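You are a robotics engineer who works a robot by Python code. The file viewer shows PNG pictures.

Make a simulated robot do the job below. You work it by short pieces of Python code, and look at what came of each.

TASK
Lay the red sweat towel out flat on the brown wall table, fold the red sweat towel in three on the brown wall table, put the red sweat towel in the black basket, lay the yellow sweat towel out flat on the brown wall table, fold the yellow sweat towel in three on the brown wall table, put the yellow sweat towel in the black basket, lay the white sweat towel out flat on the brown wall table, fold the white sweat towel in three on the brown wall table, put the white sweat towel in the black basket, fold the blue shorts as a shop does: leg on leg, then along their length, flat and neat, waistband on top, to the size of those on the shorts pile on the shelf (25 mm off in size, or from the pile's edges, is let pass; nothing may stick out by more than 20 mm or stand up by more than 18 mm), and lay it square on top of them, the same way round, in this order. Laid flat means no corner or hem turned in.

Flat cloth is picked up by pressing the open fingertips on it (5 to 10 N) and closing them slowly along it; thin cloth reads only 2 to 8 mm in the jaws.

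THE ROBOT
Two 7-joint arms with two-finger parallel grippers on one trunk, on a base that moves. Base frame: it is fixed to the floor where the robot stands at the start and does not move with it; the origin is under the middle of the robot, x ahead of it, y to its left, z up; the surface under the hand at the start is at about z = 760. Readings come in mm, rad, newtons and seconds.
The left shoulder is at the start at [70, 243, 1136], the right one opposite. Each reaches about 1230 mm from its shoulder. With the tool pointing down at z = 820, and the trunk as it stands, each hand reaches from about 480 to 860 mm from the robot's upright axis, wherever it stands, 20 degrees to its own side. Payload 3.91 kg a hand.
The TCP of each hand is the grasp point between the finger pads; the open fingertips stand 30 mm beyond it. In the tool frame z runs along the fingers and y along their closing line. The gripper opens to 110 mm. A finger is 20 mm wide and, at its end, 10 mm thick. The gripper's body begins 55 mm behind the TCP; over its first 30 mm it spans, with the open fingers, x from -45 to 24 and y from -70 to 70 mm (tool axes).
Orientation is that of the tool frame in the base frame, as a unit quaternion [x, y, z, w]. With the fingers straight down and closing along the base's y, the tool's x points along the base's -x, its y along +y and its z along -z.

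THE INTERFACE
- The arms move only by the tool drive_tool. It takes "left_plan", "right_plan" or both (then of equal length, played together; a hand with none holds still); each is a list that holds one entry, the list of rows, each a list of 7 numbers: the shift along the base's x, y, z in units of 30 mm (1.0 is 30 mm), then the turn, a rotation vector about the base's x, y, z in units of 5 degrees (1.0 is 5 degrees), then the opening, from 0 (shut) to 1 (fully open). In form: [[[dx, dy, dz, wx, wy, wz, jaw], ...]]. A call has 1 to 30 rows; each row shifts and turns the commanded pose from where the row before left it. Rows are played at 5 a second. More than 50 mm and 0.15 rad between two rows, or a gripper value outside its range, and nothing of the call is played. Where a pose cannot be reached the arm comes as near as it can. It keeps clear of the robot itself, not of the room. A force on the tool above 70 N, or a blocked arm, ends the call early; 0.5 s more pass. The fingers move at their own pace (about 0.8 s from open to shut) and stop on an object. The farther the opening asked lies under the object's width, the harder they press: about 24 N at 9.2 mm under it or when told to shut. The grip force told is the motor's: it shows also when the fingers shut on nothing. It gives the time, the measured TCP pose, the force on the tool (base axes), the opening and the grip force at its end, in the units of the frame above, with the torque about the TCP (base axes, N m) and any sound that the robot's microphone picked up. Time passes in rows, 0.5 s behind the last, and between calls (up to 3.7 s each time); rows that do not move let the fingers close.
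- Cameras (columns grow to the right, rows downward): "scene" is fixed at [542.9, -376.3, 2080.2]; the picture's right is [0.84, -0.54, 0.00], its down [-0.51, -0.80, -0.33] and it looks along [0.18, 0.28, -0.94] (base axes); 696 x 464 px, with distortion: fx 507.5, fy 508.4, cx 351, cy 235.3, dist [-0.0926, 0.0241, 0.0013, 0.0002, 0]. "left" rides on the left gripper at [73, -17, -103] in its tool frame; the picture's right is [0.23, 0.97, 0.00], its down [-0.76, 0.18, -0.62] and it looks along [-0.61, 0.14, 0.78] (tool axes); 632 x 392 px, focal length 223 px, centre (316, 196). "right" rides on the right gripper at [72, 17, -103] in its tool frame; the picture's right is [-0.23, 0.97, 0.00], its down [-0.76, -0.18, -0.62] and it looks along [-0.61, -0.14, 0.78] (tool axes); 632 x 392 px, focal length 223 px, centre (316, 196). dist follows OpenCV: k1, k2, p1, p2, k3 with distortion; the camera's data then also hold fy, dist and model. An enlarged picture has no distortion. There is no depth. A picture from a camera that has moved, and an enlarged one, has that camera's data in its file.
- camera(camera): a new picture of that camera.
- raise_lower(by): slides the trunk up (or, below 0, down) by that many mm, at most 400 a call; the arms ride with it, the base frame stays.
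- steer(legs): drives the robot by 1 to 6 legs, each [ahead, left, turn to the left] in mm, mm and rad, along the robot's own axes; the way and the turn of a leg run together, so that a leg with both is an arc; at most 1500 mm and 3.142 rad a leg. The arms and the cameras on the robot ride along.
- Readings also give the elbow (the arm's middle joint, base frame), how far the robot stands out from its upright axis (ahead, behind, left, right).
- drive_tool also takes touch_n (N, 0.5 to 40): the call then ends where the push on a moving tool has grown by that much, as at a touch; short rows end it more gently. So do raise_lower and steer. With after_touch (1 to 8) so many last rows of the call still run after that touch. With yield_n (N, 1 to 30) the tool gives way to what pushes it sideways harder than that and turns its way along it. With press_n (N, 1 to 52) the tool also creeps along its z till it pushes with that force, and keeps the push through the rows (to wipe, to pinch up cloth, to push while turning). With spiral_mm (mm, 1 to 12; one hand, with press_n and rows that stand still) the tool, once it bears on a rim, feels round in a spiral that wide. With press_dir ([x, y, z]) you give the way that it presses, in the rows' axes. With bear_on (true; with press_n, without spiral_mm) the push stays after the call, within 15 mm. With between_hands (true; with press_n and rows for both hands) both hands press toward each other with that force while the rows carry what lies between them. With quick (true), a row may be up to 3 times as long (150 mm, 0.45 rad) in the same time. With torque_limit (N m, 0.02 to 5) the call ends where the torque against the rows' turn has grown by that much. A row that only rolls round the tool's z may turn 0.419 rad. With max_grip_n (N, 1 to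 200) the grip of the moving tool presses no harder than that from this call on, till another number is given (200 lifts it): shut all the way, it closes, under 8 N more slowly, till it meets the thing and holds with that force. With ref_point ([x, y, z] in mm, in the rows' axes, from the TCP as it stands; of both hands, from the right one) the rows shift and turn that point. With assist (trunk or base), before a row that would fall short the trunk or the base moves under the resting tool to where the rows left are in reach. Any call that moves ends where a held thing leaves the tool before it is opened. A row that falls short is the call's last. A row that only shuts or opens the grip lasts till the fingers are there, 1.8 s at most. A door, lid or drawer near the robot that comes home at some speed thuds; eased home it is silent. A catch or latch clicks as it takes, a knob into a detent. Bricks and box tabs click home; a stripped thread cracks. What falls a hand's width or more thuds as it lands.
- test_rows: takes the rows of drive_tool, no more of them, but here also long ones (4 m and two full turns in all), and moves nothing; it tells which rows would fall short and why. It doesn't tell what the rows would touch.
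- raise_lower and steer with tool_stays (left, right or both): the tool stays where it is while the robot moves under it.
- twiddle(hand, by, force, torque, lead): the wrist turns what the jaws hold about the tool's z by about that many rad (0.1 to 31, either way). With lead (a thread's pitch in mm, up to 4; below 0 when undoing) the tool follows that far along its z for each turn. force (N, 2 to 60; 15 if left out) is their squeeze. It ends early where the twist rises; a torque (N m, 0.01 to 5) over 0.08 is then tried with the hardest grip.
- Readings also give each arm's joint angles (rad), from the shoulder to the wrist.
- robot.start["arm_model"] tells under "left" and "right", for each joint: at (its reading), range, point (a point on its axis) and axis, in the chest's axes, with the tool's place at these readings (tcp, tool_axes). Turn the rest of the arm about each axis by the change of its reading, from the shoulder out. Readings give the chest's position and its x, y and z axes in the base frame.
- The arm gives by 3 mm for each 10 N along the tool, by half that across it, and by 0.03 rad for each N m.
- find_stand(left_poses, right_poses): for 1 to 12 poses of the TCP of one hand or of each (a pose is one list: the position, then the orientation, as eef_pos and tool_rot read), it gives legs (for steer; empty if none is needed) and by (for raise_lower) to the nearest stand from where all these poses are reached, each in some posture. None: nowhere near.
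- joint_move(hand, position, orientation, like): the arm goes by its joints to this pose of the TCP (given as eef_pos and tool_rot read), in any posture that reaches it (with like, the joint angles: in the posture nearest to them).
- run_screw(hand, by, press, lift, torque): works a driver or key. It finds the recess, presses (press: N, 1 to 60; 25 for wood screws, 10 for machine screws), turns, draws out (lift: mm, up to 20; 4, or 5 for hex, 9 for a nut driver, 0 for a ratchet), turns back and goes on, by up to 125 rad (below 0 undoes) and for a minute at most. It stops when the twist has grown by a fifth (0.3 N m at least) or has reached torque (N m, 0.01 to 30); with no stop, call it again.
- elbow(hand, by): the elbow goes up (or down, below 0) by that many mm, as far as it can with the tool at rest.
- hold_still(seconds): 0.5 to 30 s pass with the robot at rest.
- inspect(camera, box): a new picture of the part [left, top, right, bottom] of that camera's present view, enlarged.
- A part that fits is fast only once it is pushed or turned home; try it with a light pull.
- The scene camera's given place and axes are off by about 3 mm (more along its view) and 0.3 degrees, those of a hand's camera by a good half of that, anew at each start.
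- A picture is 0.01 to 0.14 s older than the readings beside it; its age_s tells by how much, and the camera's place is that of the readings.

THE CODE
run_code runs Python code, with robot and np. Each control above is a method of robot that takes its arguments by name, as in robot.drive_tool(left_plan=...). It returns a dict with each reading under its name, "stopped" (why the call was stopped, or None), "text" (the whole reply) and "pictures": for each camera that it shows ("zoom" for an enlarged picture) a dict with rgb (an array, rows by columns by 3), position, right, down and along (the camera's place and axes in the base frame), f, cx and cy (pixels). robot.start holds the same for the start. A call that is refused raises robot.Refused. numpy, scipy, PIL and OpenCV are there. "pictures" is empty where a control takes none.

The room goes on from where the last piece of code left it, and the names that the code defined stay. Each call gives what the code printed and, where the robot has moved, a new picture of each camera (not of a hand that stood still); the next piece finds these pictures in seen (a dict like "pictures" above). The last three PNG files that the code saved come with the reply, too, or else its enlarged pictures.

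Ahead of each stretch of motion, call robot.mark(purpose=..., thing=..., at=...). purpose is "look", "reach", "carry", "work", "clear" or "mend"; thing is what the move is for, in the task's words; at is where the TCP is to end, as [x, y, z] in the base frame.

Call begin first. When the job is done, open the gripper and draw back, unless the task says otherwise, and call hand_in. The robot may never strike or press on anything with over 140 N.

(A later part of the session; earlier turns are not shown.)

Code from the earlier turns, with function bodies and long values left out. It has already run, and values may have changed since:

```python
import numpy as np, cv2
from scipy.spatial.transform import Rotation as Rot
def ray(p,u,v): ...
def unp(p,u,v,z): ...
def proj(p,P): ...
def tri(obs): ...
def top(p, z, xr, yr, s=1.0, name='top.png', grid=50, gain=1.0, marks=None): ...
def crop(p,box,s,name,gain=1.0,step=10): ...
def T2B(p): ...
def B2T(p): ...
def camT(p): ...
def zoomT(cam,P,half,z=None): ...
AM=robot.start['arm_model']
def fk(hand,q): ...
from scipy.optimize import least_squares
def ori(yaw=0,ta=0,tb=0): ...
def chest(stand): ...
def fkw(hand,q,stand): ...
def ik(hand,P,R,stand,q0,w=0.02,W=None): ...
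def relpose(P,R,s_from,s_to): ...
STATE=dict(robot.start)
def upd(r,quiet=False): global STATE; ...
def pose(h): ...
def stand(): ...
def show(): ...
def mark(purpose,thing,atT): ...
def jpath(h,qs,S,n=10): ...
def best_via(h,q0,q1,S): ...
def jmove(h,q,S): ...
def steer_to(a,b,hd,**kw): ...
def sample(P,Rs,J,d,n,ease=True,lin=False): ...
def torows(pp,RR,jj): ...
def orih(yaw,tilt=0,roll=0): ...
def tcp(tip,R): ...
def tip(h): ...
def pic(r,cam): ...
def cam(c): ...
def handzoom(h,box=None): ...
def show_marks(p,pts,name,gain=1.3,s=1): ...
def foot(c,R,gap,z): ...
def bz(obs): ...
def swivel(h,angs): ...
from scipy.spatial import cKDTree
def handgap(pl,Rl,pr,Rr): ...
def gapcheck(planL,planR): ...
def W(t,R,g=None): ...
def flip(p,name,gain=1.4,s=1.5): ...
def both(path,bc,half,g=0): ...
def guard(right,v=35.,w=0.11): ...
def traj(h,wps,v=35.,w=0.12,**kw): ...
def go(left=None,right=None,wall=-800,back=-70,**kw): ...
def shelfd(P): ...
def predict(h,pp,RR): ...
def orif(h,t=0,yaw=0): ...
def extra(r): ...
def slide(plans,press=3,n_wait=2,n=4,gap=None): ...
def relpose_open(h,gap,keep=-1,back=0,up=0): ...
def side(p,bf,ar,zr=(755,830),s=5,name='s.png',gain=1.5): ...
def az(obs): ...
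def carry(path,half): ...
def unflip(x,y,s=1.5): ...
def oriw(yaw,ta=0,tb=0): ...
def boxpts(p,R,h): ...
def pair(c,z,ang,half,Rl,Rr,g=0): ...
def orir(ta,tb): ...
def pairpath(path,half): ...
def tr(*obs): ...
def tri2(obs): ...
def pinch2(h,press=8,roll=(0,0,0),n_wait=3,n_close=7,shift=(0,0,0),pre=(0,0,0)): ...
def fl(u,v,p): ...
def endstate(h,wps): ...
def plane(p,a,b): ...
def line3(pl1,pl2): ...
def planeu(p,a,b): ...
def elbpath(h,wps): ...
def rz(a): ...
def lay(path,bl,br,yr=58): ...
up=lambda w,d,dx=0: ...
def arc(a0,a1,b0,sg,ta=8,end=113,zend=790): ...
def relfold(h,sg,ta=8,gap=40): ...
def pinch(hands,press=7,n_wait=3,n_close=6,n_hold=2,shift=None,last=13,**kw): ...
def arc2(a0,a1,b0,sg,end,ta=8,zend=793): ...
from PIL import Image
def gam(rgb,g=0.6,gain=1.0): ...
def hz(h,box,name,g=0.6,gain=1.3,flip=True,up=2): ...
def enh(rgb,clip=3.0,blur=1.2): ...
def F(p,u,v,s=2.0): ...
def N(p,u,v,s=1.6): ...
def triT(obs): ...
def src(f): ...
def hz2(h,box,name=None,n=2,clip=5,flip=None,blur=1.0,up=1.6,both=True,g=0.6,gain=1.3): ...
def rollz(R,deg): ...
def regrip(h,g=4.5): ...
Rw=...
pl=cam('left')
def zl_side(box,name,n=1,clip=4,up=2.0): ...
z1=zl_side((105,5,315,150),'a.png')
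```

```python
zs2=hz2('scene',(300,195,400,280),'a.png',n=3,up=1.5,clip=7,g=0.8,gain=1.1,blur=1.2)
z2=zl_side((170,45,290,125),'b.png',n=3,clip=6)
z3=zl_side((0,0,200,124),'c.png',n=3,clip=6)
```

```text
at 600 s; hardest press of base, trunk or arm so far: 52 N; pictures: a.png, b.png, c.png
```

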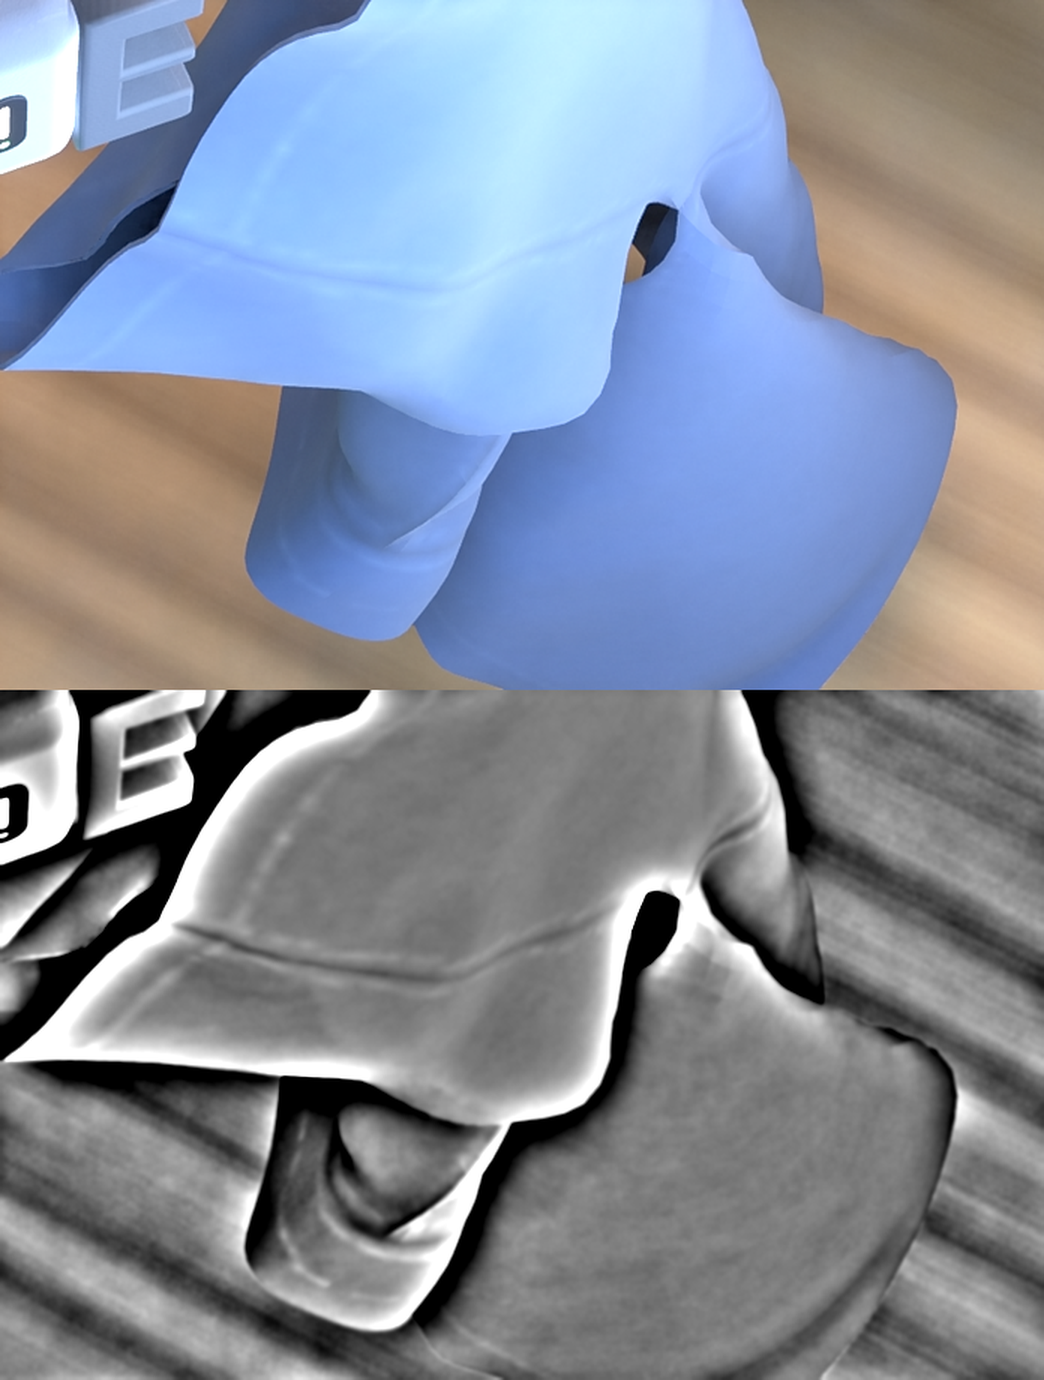

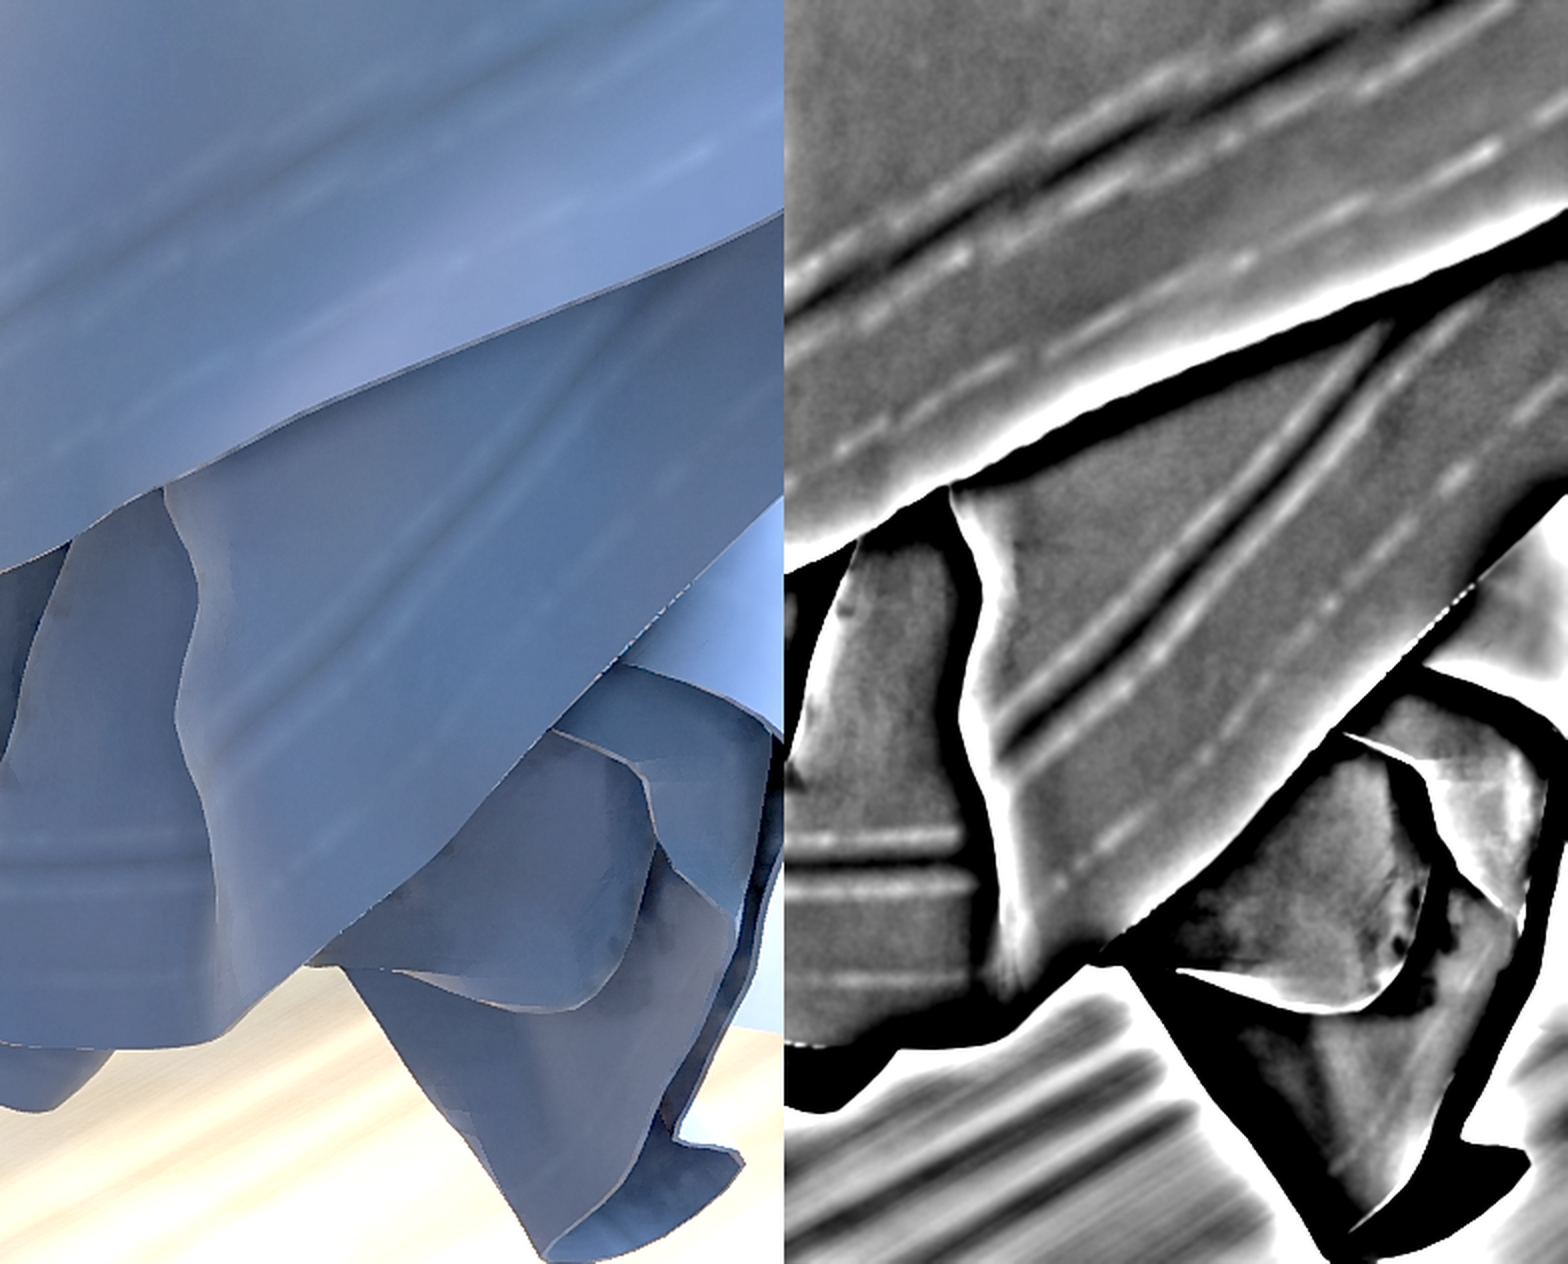

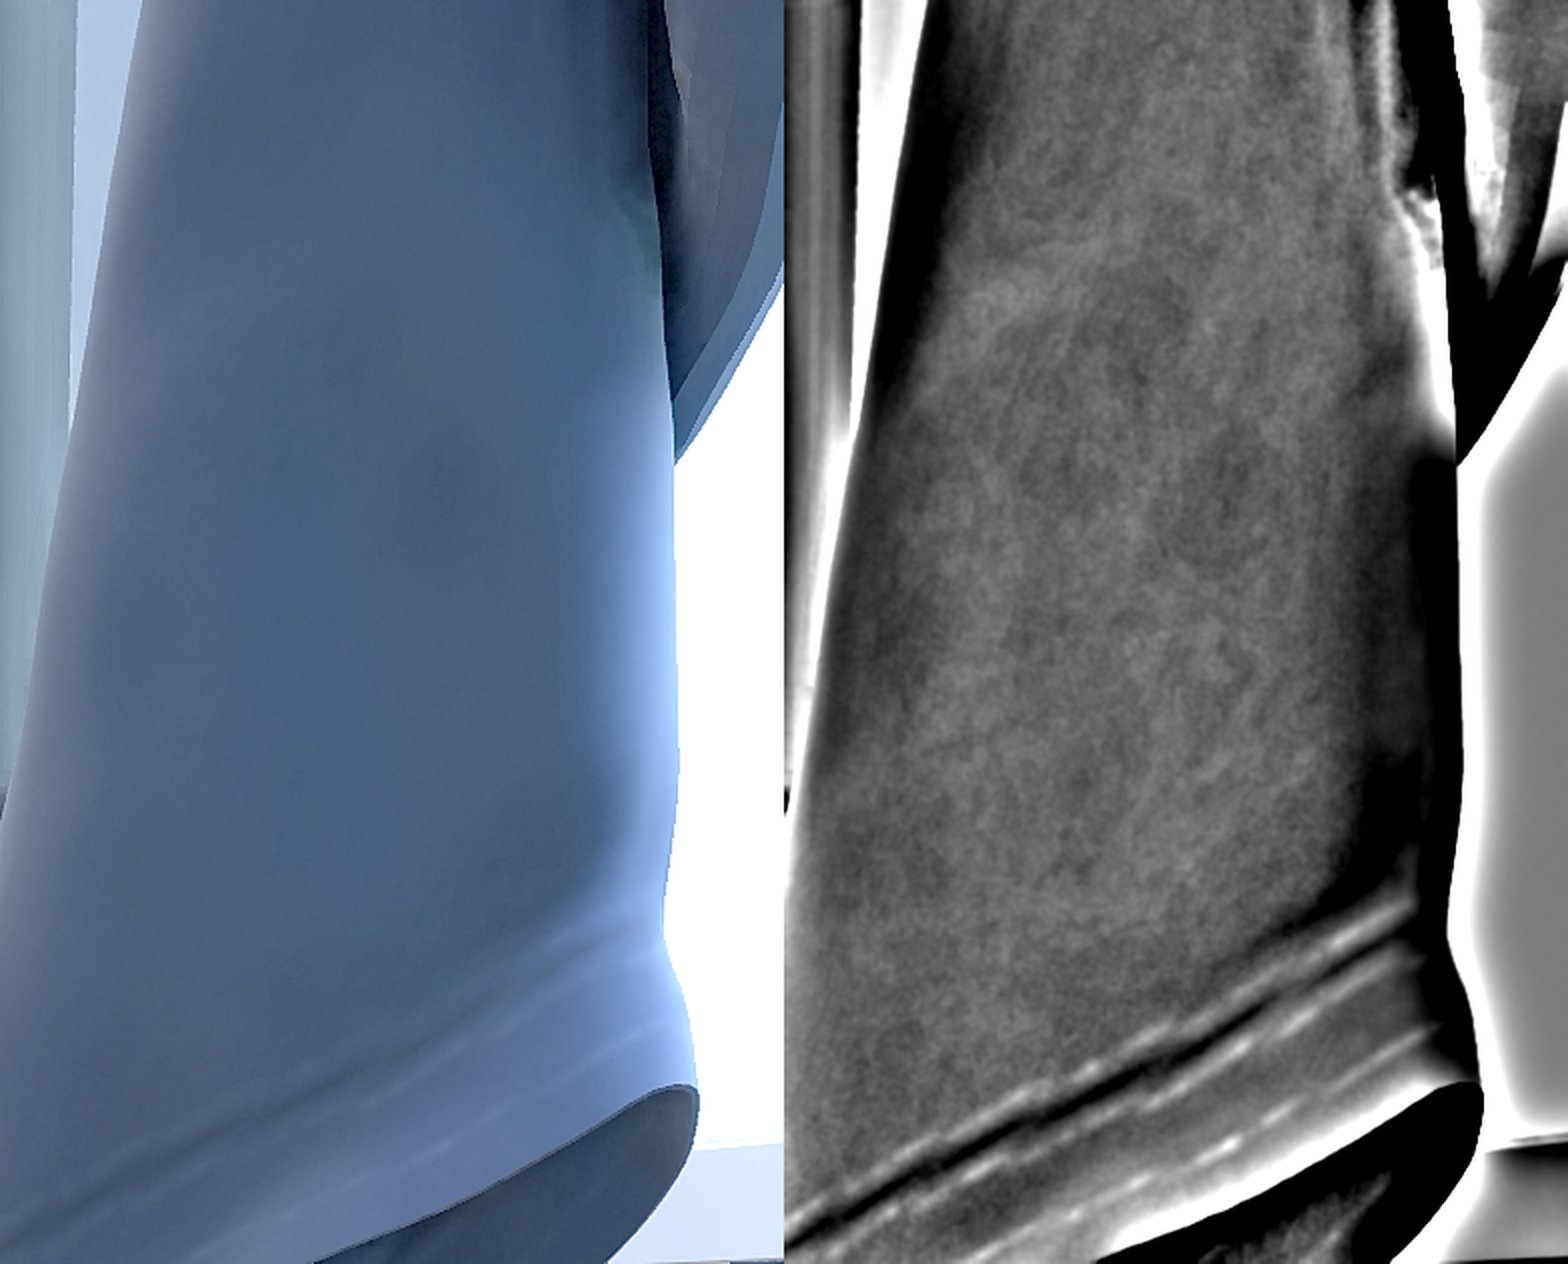

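```python
def SD(p,x,y,up=2.0):
    # pixel of the picture turned by rot90(-1) and enlarged
    H,Wd=p['rgb'].shape[:2]
    return (p, y/up, H-1-x/up)
def epi(pa,obs,zs):
    o,d=ray(*obs); return [(z,(o+d*(z-o[2])/d[2]).round(),proj(pa,o+d*(z-o[2])/d[2]).round()) for z in zs]
# scene rays
for nm,(u,v) in dict(seam_end=(390,545),seam_up=(475,480),edgeL=(246,560),edgeM=(300,618),edgeR=(385,640),edgeR2=(430,605),bandM=(350,535)).items():
    o,d=ray(zs2,u/1.5,v/1.5)
    out=[]
    for z in (1000,1020,1040,1060,1080):
        X=o+d*(z-o[2])/d[2]; uv=proj(z1,X); H=z1['rgb'].shape[0]
        out.append((X.round().astype(int).tolist(),int((H-1-uv[1])*2),int(uv[0]*2)))
    print(nm,out)
```

```text
seam_end [([549, -410, 1000], 480, 734), ([544, -413, 1020], 513, 660), ([539, -416, 1040], 548, 582), ([535, -420, 1060], 586, 497), ([530, -423, 1080], 628, 406)]
seam_up [([576, -421, 1000], 410, 722), ([571, -424, 1020], 440, 653), ([566, -427, 1040], 472, 579), ([560, -431, 1060], 507, 500), ([555, -434, 1080], 544, 415)]
edgeL [([526, -377, 1000], 503, 766), ([522, -381, 1020], 540, 686), ([518, -385, 1040], 580, 600), ([513, -389, 1060], 622, 507), ([509, -393, 1080], 668, 407)]
edgeM [([519, -398, 1000], 568, 748), ([515, -402, 1020], 606, 669), ([511, -405, 1040], 646, 584), ([507, -409, 1060], 689, 492), ([502, -413, 1080], 735, 393)]
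edgeR [([525, -421, 1000], 586, 728), ([520, -425, 1020], 622, 652), ([516, -428, 1040], 660, 570), ([512, -431, 1060], 702, 482), ([508, -434, 1080], 747, 387)]
edgeR2 [([539, -427, 1000], 543, 721), ([535, -430, 1020], 577, 648), ([530, -434, 1040], 613, 569), ([525, -437, 1060], 652, 484), ([521, -440, 1080], 695, 393)]
bandM [([546, -399, 1000], 470, 743), ([541, -402, 1020], 504, 668), ([537, -406, 1040], 540, 588), ([532, -409, 1060], 579, 502), ([527, -413, 1080], 620, 409)]
at 600 s; hardest press of base, trunk or arm so far: 52 N; pictures: none, as the robot has not moved
```

```python
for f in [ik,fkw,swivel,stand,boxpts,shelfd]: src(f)
for h in ('left','right'):
    print(h,[np.round(j['range'],2).tolist() for j in robot.start['arm_model'][h]['joints']] if 'joints' in robot.start['arm_model'][h] else robot.start['arm_model'][h])
S=stand(); p,R,pts=fkw('right',np.array(STATE['right_joint angles']),S); print(np.round(pts)); p,R,pts=fkw('left',np.array(STATE['left_joint angles']),S); print(np.round(pts))
r=robot.hold_still.__doc__; print([k for k in STATE]); print(STATE.get('stands out'),STATE.get('trunk travel'))
```

```text
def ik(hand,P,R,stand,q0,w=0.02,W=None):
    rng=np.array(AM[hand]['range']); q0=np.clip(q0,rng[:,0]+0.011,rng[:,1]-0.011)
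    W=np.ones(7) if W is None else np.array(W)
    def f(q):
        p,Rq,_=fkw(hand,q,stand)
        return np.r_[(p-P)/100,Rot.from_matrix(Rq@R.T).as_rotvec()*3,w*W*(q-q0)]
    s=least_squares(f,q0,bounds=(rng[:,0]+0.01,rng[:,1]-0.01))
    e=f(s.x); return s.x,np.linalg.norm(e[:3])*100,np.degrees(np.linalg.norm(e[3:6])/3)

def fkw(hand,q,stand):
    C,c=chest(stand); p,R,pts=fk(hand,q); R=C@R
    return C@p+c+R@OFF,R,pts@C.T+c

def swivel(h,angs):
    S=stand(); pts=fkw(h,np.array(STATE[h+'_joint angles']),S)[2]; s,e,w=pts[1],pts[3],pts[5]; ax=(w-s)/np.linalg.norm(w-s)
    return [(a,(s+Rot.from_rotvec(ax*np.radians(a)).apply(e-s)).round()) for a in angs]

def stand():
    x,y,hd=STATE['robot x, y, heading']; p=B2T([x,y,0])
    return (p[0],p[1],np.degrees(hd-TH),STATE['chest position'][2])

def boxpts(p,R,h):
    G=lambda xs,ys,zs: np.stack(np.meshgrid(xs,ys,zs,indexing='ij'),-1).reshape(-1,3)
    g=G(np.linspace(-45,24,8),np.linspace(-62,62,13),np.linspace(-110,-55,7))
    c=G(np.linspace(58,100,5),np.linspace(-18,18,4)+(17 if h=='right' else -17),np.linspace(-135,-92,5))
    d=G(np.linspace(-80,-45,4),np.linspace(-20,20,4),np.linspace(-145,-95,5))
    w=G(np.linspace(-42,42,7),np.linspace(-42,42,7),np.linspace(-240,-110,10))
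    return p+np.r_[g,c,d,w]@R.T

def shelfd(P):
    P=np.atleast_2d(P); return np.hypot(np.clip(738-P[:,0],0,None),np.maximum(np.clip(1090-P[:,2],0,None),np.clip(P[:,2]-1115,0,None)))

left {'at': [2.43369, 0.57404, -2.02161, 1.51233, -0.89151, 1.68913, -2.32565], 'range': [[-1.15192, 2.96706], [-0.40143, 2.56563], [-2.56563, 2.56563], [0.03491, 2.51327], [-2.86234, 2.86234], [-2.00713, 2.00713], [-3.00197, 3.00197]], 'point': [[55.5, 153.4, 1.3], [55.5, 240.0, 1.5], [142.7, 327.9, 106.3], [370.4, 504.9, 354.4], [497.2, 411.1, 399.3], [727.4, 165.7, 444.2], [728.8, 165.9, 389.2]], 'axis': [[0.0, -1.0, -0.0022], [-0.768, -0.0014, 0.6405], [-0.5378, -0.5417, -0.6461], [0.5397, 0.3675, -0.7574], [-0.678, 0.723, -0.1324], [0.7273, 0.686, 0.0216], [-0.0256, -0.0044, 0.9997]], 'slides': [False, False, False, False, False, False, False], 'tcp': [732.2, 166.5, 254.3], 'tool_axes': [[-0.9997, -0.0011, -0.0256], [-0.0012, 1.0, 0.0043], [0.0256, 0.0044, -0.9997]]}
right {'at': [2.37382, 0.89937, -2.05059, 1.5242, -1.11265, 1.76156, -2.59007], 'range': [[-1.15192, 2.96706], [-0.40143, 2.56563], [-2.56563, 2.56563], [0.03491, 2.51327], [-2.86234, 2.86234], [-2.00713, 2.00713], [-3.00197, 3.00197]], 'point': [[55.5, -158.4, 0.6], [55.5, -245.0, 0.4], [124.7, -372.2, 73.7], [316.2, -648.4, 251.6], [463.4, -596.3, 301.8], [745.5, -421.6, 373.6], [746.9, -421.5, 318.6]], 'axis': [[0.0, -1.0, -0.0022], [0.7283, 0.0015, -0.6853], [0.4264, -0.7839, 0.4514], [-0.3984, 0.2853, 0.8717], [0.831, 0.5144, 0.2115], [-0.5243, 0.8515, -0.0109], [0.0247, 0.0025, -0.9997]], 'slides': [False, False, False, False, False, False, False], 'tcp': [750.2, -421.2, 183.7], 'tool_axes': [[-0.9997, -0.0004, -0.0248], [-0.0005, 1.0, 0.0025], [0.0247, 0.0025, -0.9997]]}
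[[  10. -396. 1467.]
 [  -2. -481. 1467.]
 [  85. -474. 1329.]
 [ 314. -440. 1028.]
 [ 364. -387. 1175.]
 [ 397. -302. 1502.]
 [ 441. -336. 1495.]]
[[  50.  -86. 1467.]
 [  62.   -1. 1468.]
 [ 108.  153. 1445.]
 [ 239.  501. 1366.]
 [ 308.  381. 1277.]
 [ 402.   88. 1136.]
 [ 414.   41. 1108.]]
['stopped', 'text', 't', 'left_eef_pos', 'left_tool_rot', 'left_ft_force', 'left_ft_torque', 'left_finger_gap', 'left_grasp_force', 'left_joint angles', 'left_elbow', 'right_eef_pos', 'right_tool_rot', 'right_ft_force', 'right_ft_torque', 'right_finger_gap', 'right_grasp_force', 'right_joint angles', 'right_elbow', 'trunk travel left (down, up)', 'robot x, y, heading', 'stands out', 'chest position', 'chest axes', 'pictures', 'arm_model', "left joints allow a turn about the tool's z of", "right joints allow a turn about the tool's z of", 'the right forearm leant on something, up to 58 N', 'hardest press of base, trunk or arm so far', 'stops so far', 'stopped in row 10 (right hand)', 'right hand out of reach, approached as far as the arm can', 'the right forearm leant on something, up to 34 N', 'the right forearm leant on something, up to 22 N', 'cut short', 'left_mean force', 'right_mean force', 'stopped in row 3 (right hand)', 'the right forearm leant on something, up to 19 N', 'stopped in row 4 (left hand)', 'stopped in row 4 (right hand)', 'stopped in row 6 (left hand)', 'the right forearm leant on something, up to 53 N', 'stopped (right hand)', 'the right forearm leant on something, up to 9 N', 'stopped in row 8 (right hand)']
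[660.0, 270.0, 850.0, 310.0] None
at 600 s; hardest press of base, trunk or arm so far: 52 N; pictures: none, as the robot has not moved
```

```python
def ik_el(h,P,R,E,q0,S=None):
    S=S or stand(); rng=np.array(AM[h]['range']); q0=np.clip(q0,rng[:,0]+0.011,rng[:,1]-0.011)
    def f(q):
        p,Rq,pts=fkw(h,q,S); return np.r_[(p-P)/20,Rot.from_matrix(Rq@R.T).as_rotvec()*15,(pts[3]-E)/400,0.002*(q-q0)]
    s=least_squares(f,q0,bounds=(rng[:,0]+0.01,rng[:,1]-0.01)); p,Rq,pts=fkw(h,s.x,S)
    return s.x,round(np.linalg.norm(p-P),1),round(np.degrees(Rot.from_matrix(Rq@R.T).magnitude()),1),pts
def armpts(h,q,S=None):
    S=S or stand(); p,R,pts=fkw(h,q,S); s=np.linspace(0,1,14)[:,None]
    return np.r_[pts[1]+s*(pts[3]-pts[1]),pts[3]+s*(pts[5]-pts[3])],boxpts(p,R,h)
def armgap(ql,qr):
    al,bl=armpts('left',ql); ar,br=armpts('right',qr); D=lambda a,b: cKDTree(a).query(b)[0].min()
    return round(min(D(al,ar)-110,D(al,br)-55,D(bl,ar)-55,D(bl,br)))
qr0=np.array(STATE['right_joint angles']); ql0=np.array(STATE['left_joint angles'])
for tb,yawR in [(-435,-38),(-300,-38),(-200,-38),(-300,-10)]:
    Pt=np.array([610,tb,1470.]); wp=W(Pt,orih(yawR,82))
    az=10+(yawR+38); d=np.array([np.cos(np.radians(az)),np.sin(np.radians(az)),0])
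    Lt=Pt+Rot.from_euler('z',yawR+38,degrees=True).apply([-86,20,-395])+24*d
    wl=W(Lt,rollz(orih(az+5,68),-180))
    for El in ([150,250,1100],[250,100,950],[200,250,1500]):
        ql,e1,e2,pl_=ik_el('left',wl[0],wl[1],np.array(El),ql0)
        print(tb,yawR,'L',ql.round(2),e1,e2,pl_[3].round())
    ql,e1,e2,pl_=ik_el('left',wl[0],wl[1],np.array([150,250,1100]),ql0)
    for E in ([300,-450,1000],[250,-650,1150],[200,-700,1400]):
        q,e1,e2,pts=ik_el('right',wp[0],wp[1],np.array(E),qr0)
        print('    R',q.round(2),e1,e2,pts[3].round(),'gap',armgap(ql,q))
```

```text
-435 -38 L [ 0.41  0.11 -1.16  2.01  2.32  1.88  1.18] 0.7 0.1 [291.  -5. 977.]
-435 -38 L [ 0.38  0.09 -1.14  2.01  2.3   1.86  1.16] 0.3 0.0 [279. -10. 971.]
-435 -38 L [ 0.56  0.16 -1.3   2.01  2.47  2.    1.32] 1.0 0.3 [ 363.   14. 1017.]
    R [ 0.54 -0.11 -0.54  2.35 -0.98 -1.72  0.33] 0.1 0.0 [ 309. -441. 1024.] gap -91
    R [ 0.73  0.15 -0.72  2.35 -0.8  -2.    0.56] 0.4 0.1 [ 368. -589. 1085.] gap -46
    R [ 0.74  0.16 -0.72  2.35 -0.8  -2.    0.57] 0.8 0.2 [ 369. -591. 1087.] gap -44
-300 -38 L [ 0.33  0.34 -1.07  2.23  2.38  1.83  1.18] 0.5 0.1 [263. 126. 981.]
-300 -38 L [ 0.27  0.31 -1.02  2.23  2.34  1.78  1.12] 0.1 0.0 [236. 113. 967.]
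-300 -38 L [ 0.59  0.44 -1.33  2.23  2.58  2.    1.41] 1.2 0.3 [ 374.  159. 1054.]
    R [ 0.63 -0.19 -0.79  2.2  -1.13 -1.87  0.46] 0.2 0.0 [ 342. -398. 1055.] gap -85
    R [ 0.72 -0.09 -0.85  2.2  -1.04 -2.    0.53] 0.6 0.1 [ 379. -451. 1082.] gap -44
    R [ 0.73 -0.09 -0.85  2.2  -1.04 -2.    0.53] 0.8 0.2 [ 379. -452. 1082.] gap -43
-200 -38 L [ 0.23  0.52 -0.95  2.35  2.45  1.74  1.19] 0.2 0.0 [ 221.  224. 1001.]
-200 -38 L [ 0.13  0.45 -0.85  2.35  2.4   1.66  1.1 ] 0.4 0.0 [176. 197. 976.]
-200 -38 L [ 0.77  0.68 -1.52  2.35  2.76  2.    1.65] 1.3 0.3 [ 408.  270. 1151.]
    R [ 0.68 -0.28 -0.91  2.05 -1.19 -1.95  0.54] 0.4 0.0 [ 359. -349. 1084.] gap -53
    R [ 0.72 -0.25 -0.93  2.05 -1.15 -2.    0.57] 0.7 0.2 [ 374. -366. 1093.] gap -36
    R [ 0.72 -0.25 -0.93  2.05 -1.15 -2.    0.57] 0.7 0.2 [ 374. -367. 1093.] gap -36
-300 -10 L [ 0.2  -0.01 -0.89  1.99  1.95  2.    1.12] 0.8 0.2 [188. -51. 943.]
-300 -10 L [ 0.2  -0.01 -0.89  1.99  1.95  2.    1.12] 0.4 0.1 [188. -52. 943.]
-300 -10 L [ 0.2  -0.01 -0.89  1.99  1.96  2.    1.12] 0.8 0.2 [189. -51. 943.]
    R [ 0.55 -0.11 -0.67  2.4  -0.61 -1.67  0.34] 0.1 0.0 [ 310. -437. 1025.] gap -73
    R [ 0.83  0.18 -0.88  2.4  -0.4  -1.88  0.73] 0.3 0.0 [ 398. -602. 1120.] gap -36
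    R [ 1.36  0.44 -1.33  2.4   0.02 -2.    1.37] 0.3 0.0 [ 464. -742. 1370.] gap 155
at 600 s; hardest press of base, trunk or arm so far: 52 N; pictures: none, as the robot has not moved
```

```python
p0,R0=pose('right')
Rw=[W((592,-450,1470),rollz(orih(-36,78),35),0),W((595,-470,1470),rollz(orih(-33,75),70),0),W((600,-480,1470),rollz(orih(-30,72),100),0)]
go(right=Rw,w=0.10,dry=True)
```

```text
right arm reaches b -482 elbow a [301. 298. 295. 292. 289. 286. 284. 282. 281. 281. 286. 292. 297. 302.
 307.]
right q min [ 0.47 -0.39 -0.56  2.39 -1.   -1.75  0.34] max [ 0.53 -0.12 -0.27  2.4  -0.85 -1.6   1.7 ] err [0. 0.] elbow end [ 307. -304. 1058.] arm-shelf gap 354 lowest body z 1389
rows 20
every row is in reach
at 600 s; hardest press of base, trunk or arm so far: 52 N; pictures: scene
```

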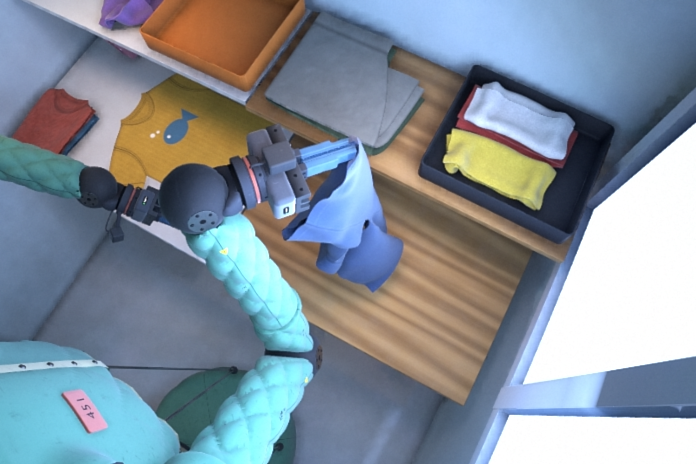

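```python
Rw=[W((592,-450,1470),rollz(orih(-37,78),35),0),W((595,-470,1470),rollz(orih(-36,75),70),0),W((600,-480,1470),rollz(orih(-35,72),102),0)]
mark('work','blue shorts',Rw[-1][0])
r=go(right=Rw,w=0.10,tail=2)
pl=cam('left'); Image.fromarray(np.ascontiguousarray(np.rot90(gam(pl['rgb'],0.65,1.2),-1))).resize((784,1264),Image.LANCZOS).save('a.png')
```

```text
t 604.0 stopped None stand [ -41.9 -231.6   -7.5 1466.4]
  l tcp [ 455.5  -74.2 1034.4] z [ 0.21 -0.85 -0.49] y [-0.11  0.48 -0.87] gap 42.8 g 0.1 F [0.6 0.6 1.7] elb [ 238.  499. 1363.] q [ 0.84  1.36 -1.64  2.33  1.42 -0.1   0.98]
  r tcp [ 576.1 -464.1 1474.8] z [ 0.78 -0.55 -0.31] y [ 0.13 -0.34  0.93] gap 2.5 g 24.0 F [ 0.1  0.3 -2.2] elb [ 326. -391. 1046.] q [ 0.58 -0.23 -0.35  2.43 -0.88 -1.82  1.87]
["right joints allow a turn about the tool's z of: [0.0, -5.061]", 'hardest press of base, trunk or arm so far: 52 N', 'stops so far: 3']
at 605 s; hardest press of base, trunk or arm so far: 52 N; pictures: scene, right, a.png
```

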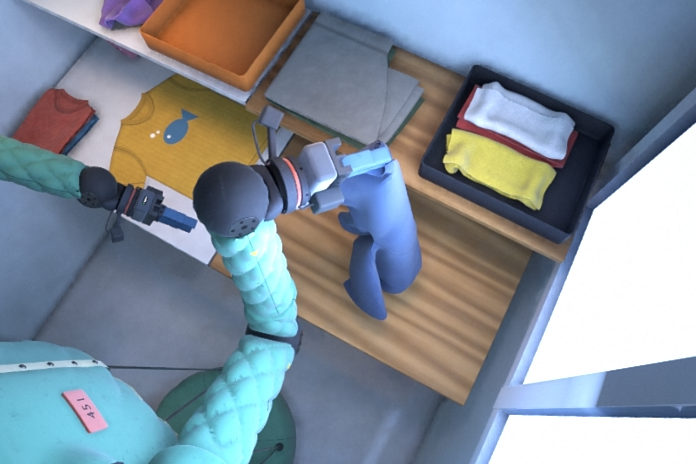

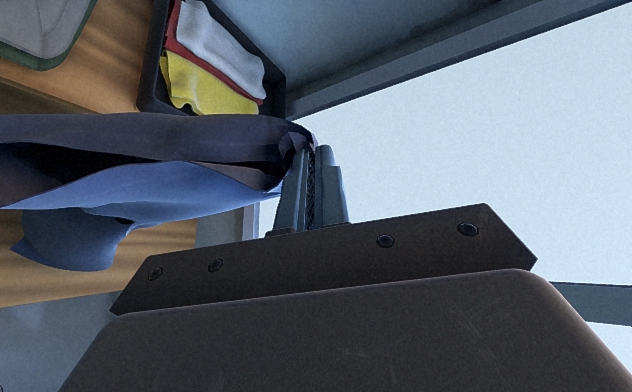

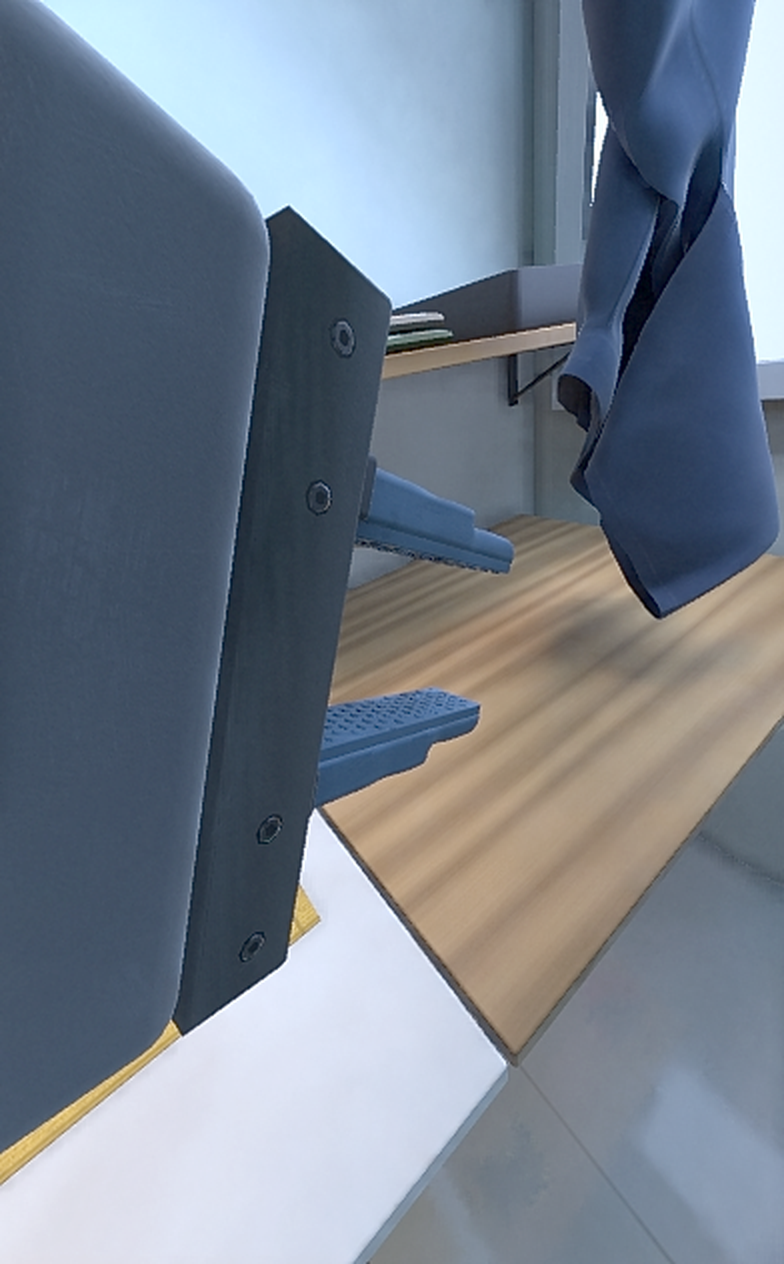

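```python
z1=zl_side((60,15,280,150),'a.png',n=1,clip=5)
z2=zl_side((135,65,235,128),'b.png',n=1,clip=6)
zs=hz2('scene',(310,170,440,330),'c.png',n=1,up=1.3,clip=4,g=0.8,gain=1.0)
```

```text
at 611 s; hardest press of base, trunk or arm so far: 52 N; pictures: a.png, b.png, c.png
```

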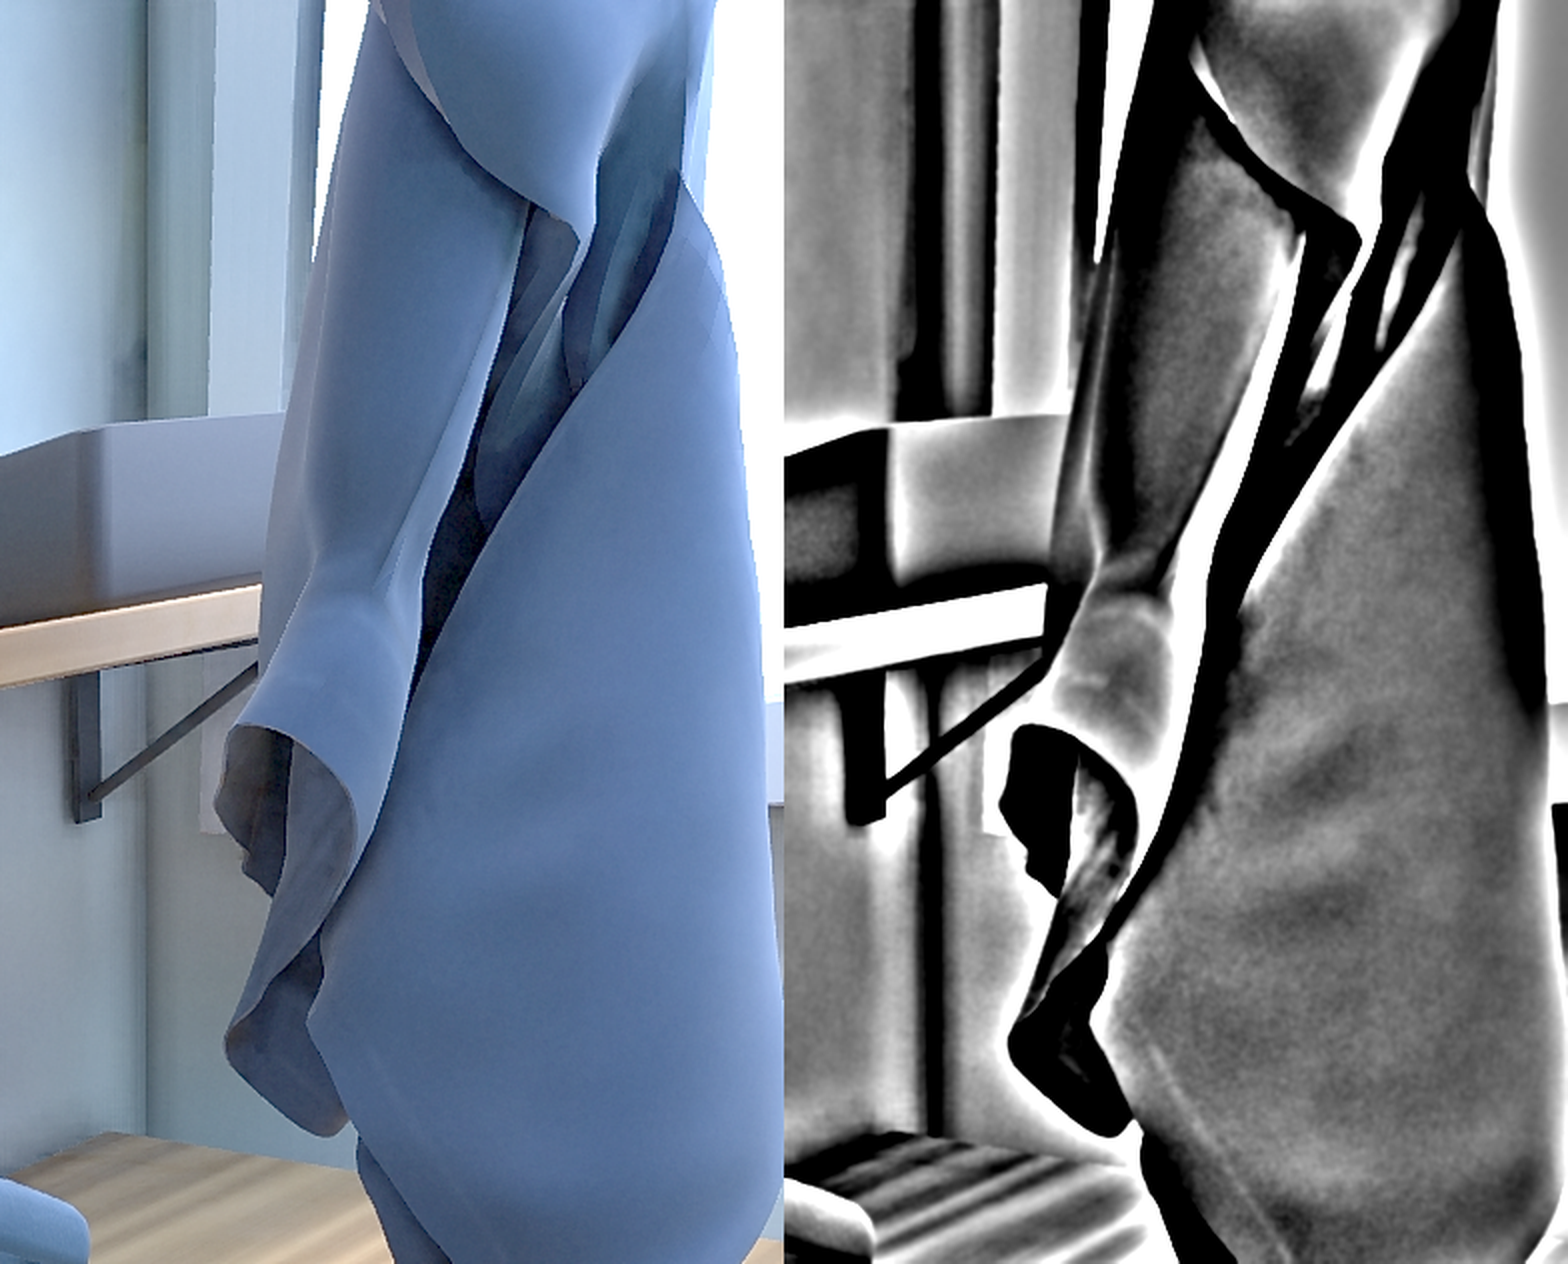

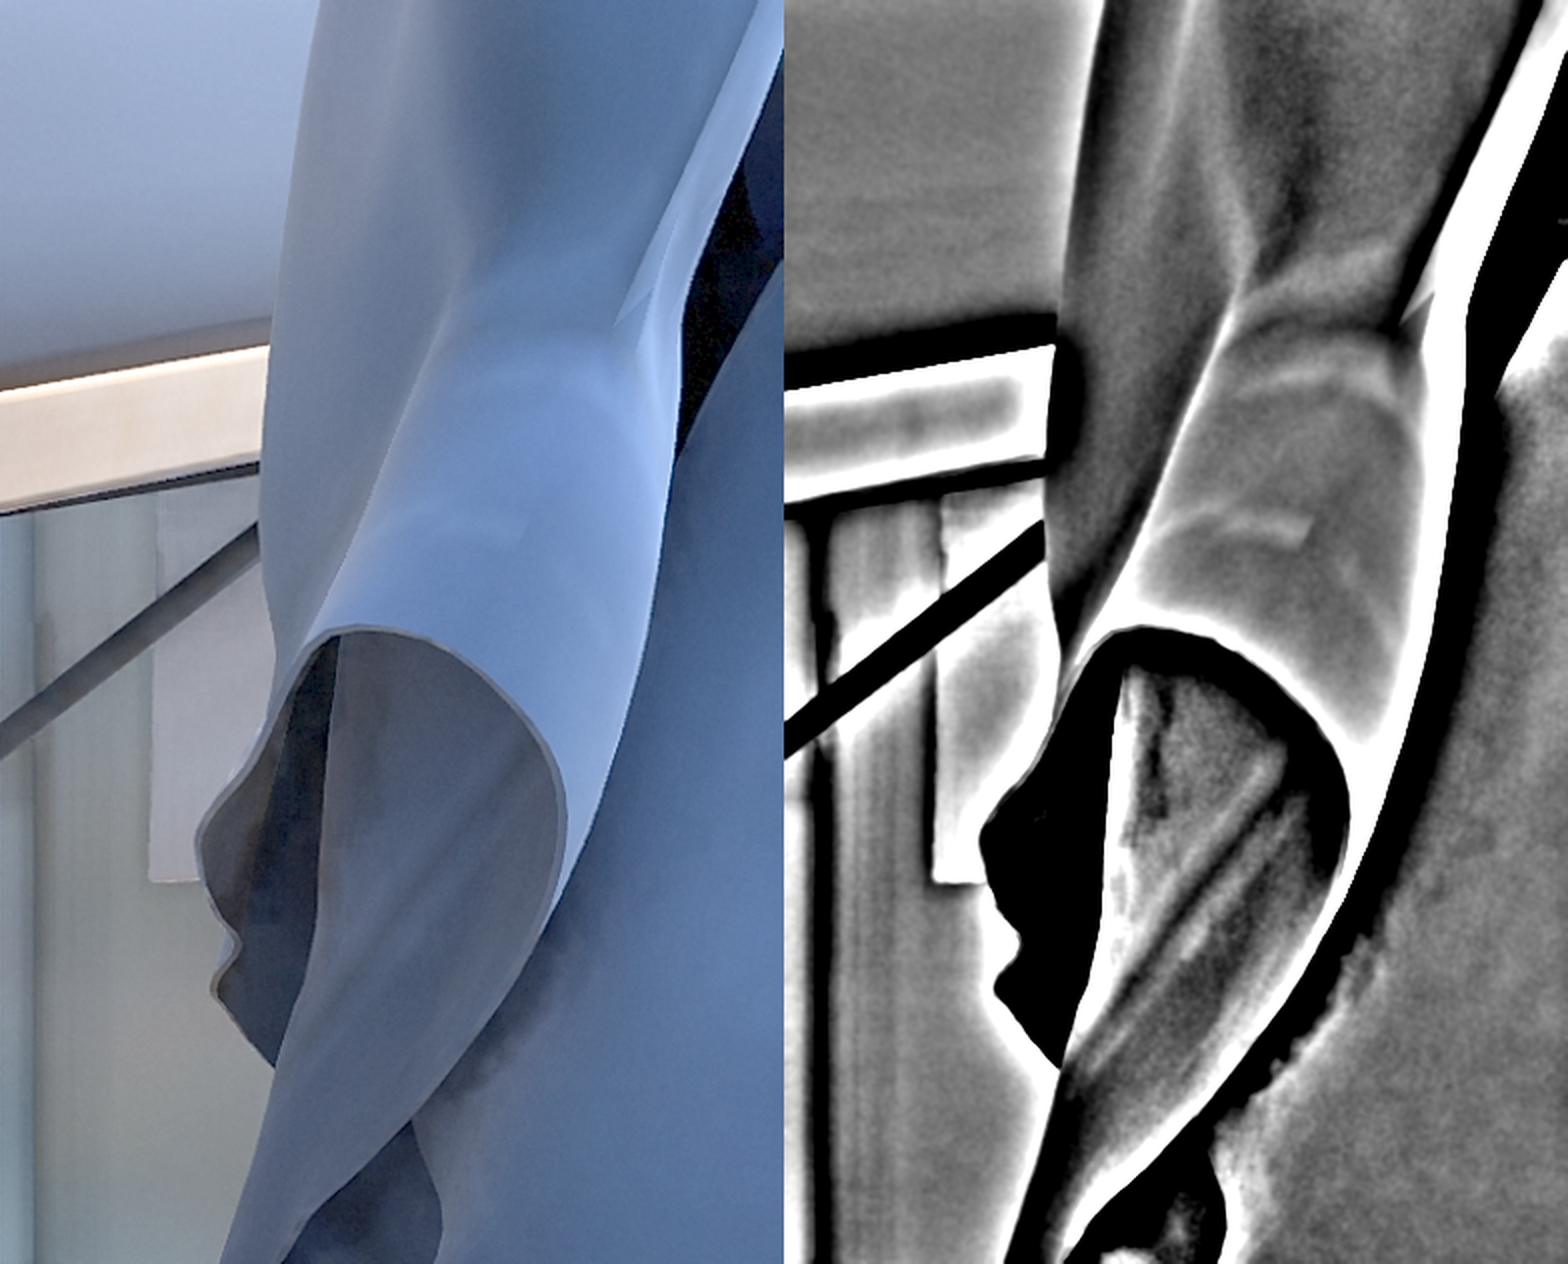

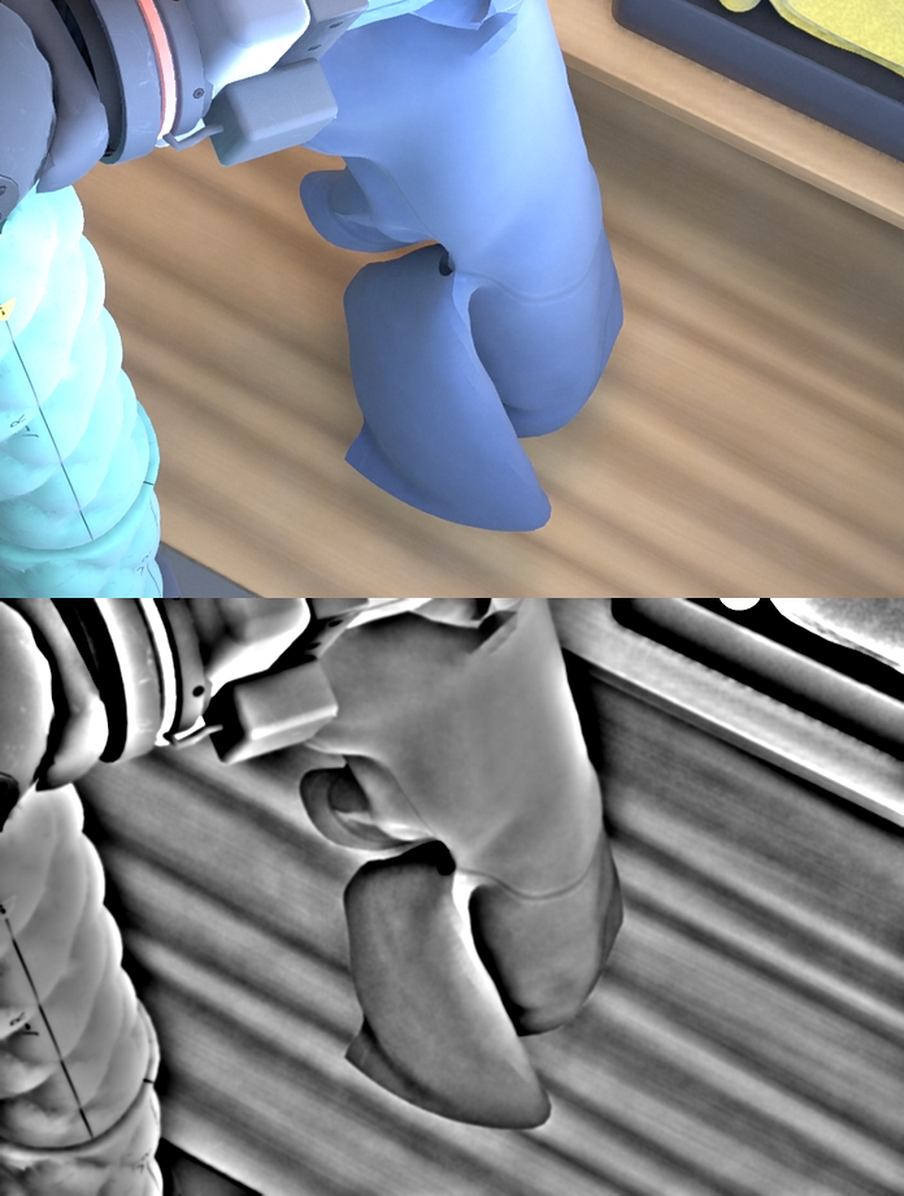

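```python
z2=zl_side((135,65,235,128),'b.png',n=1,clip=6)
zs=hz2('scene',(350,205,400,248),'c.png',n=1,up=1.3,clip=5,g=0.8,gain=1.1,blur=2)
z3=zl_side((135,65,235,128),'a.png',n=1,clip=6)
print(np.abs(z2['rgb'].astype(float)-z3['rgb']).mean())
```

```text
1.5203812537673298
at 613 s; hardest press of base, trunk or arm so far: 52 N; pictures: b.png, c.png, a.png
```

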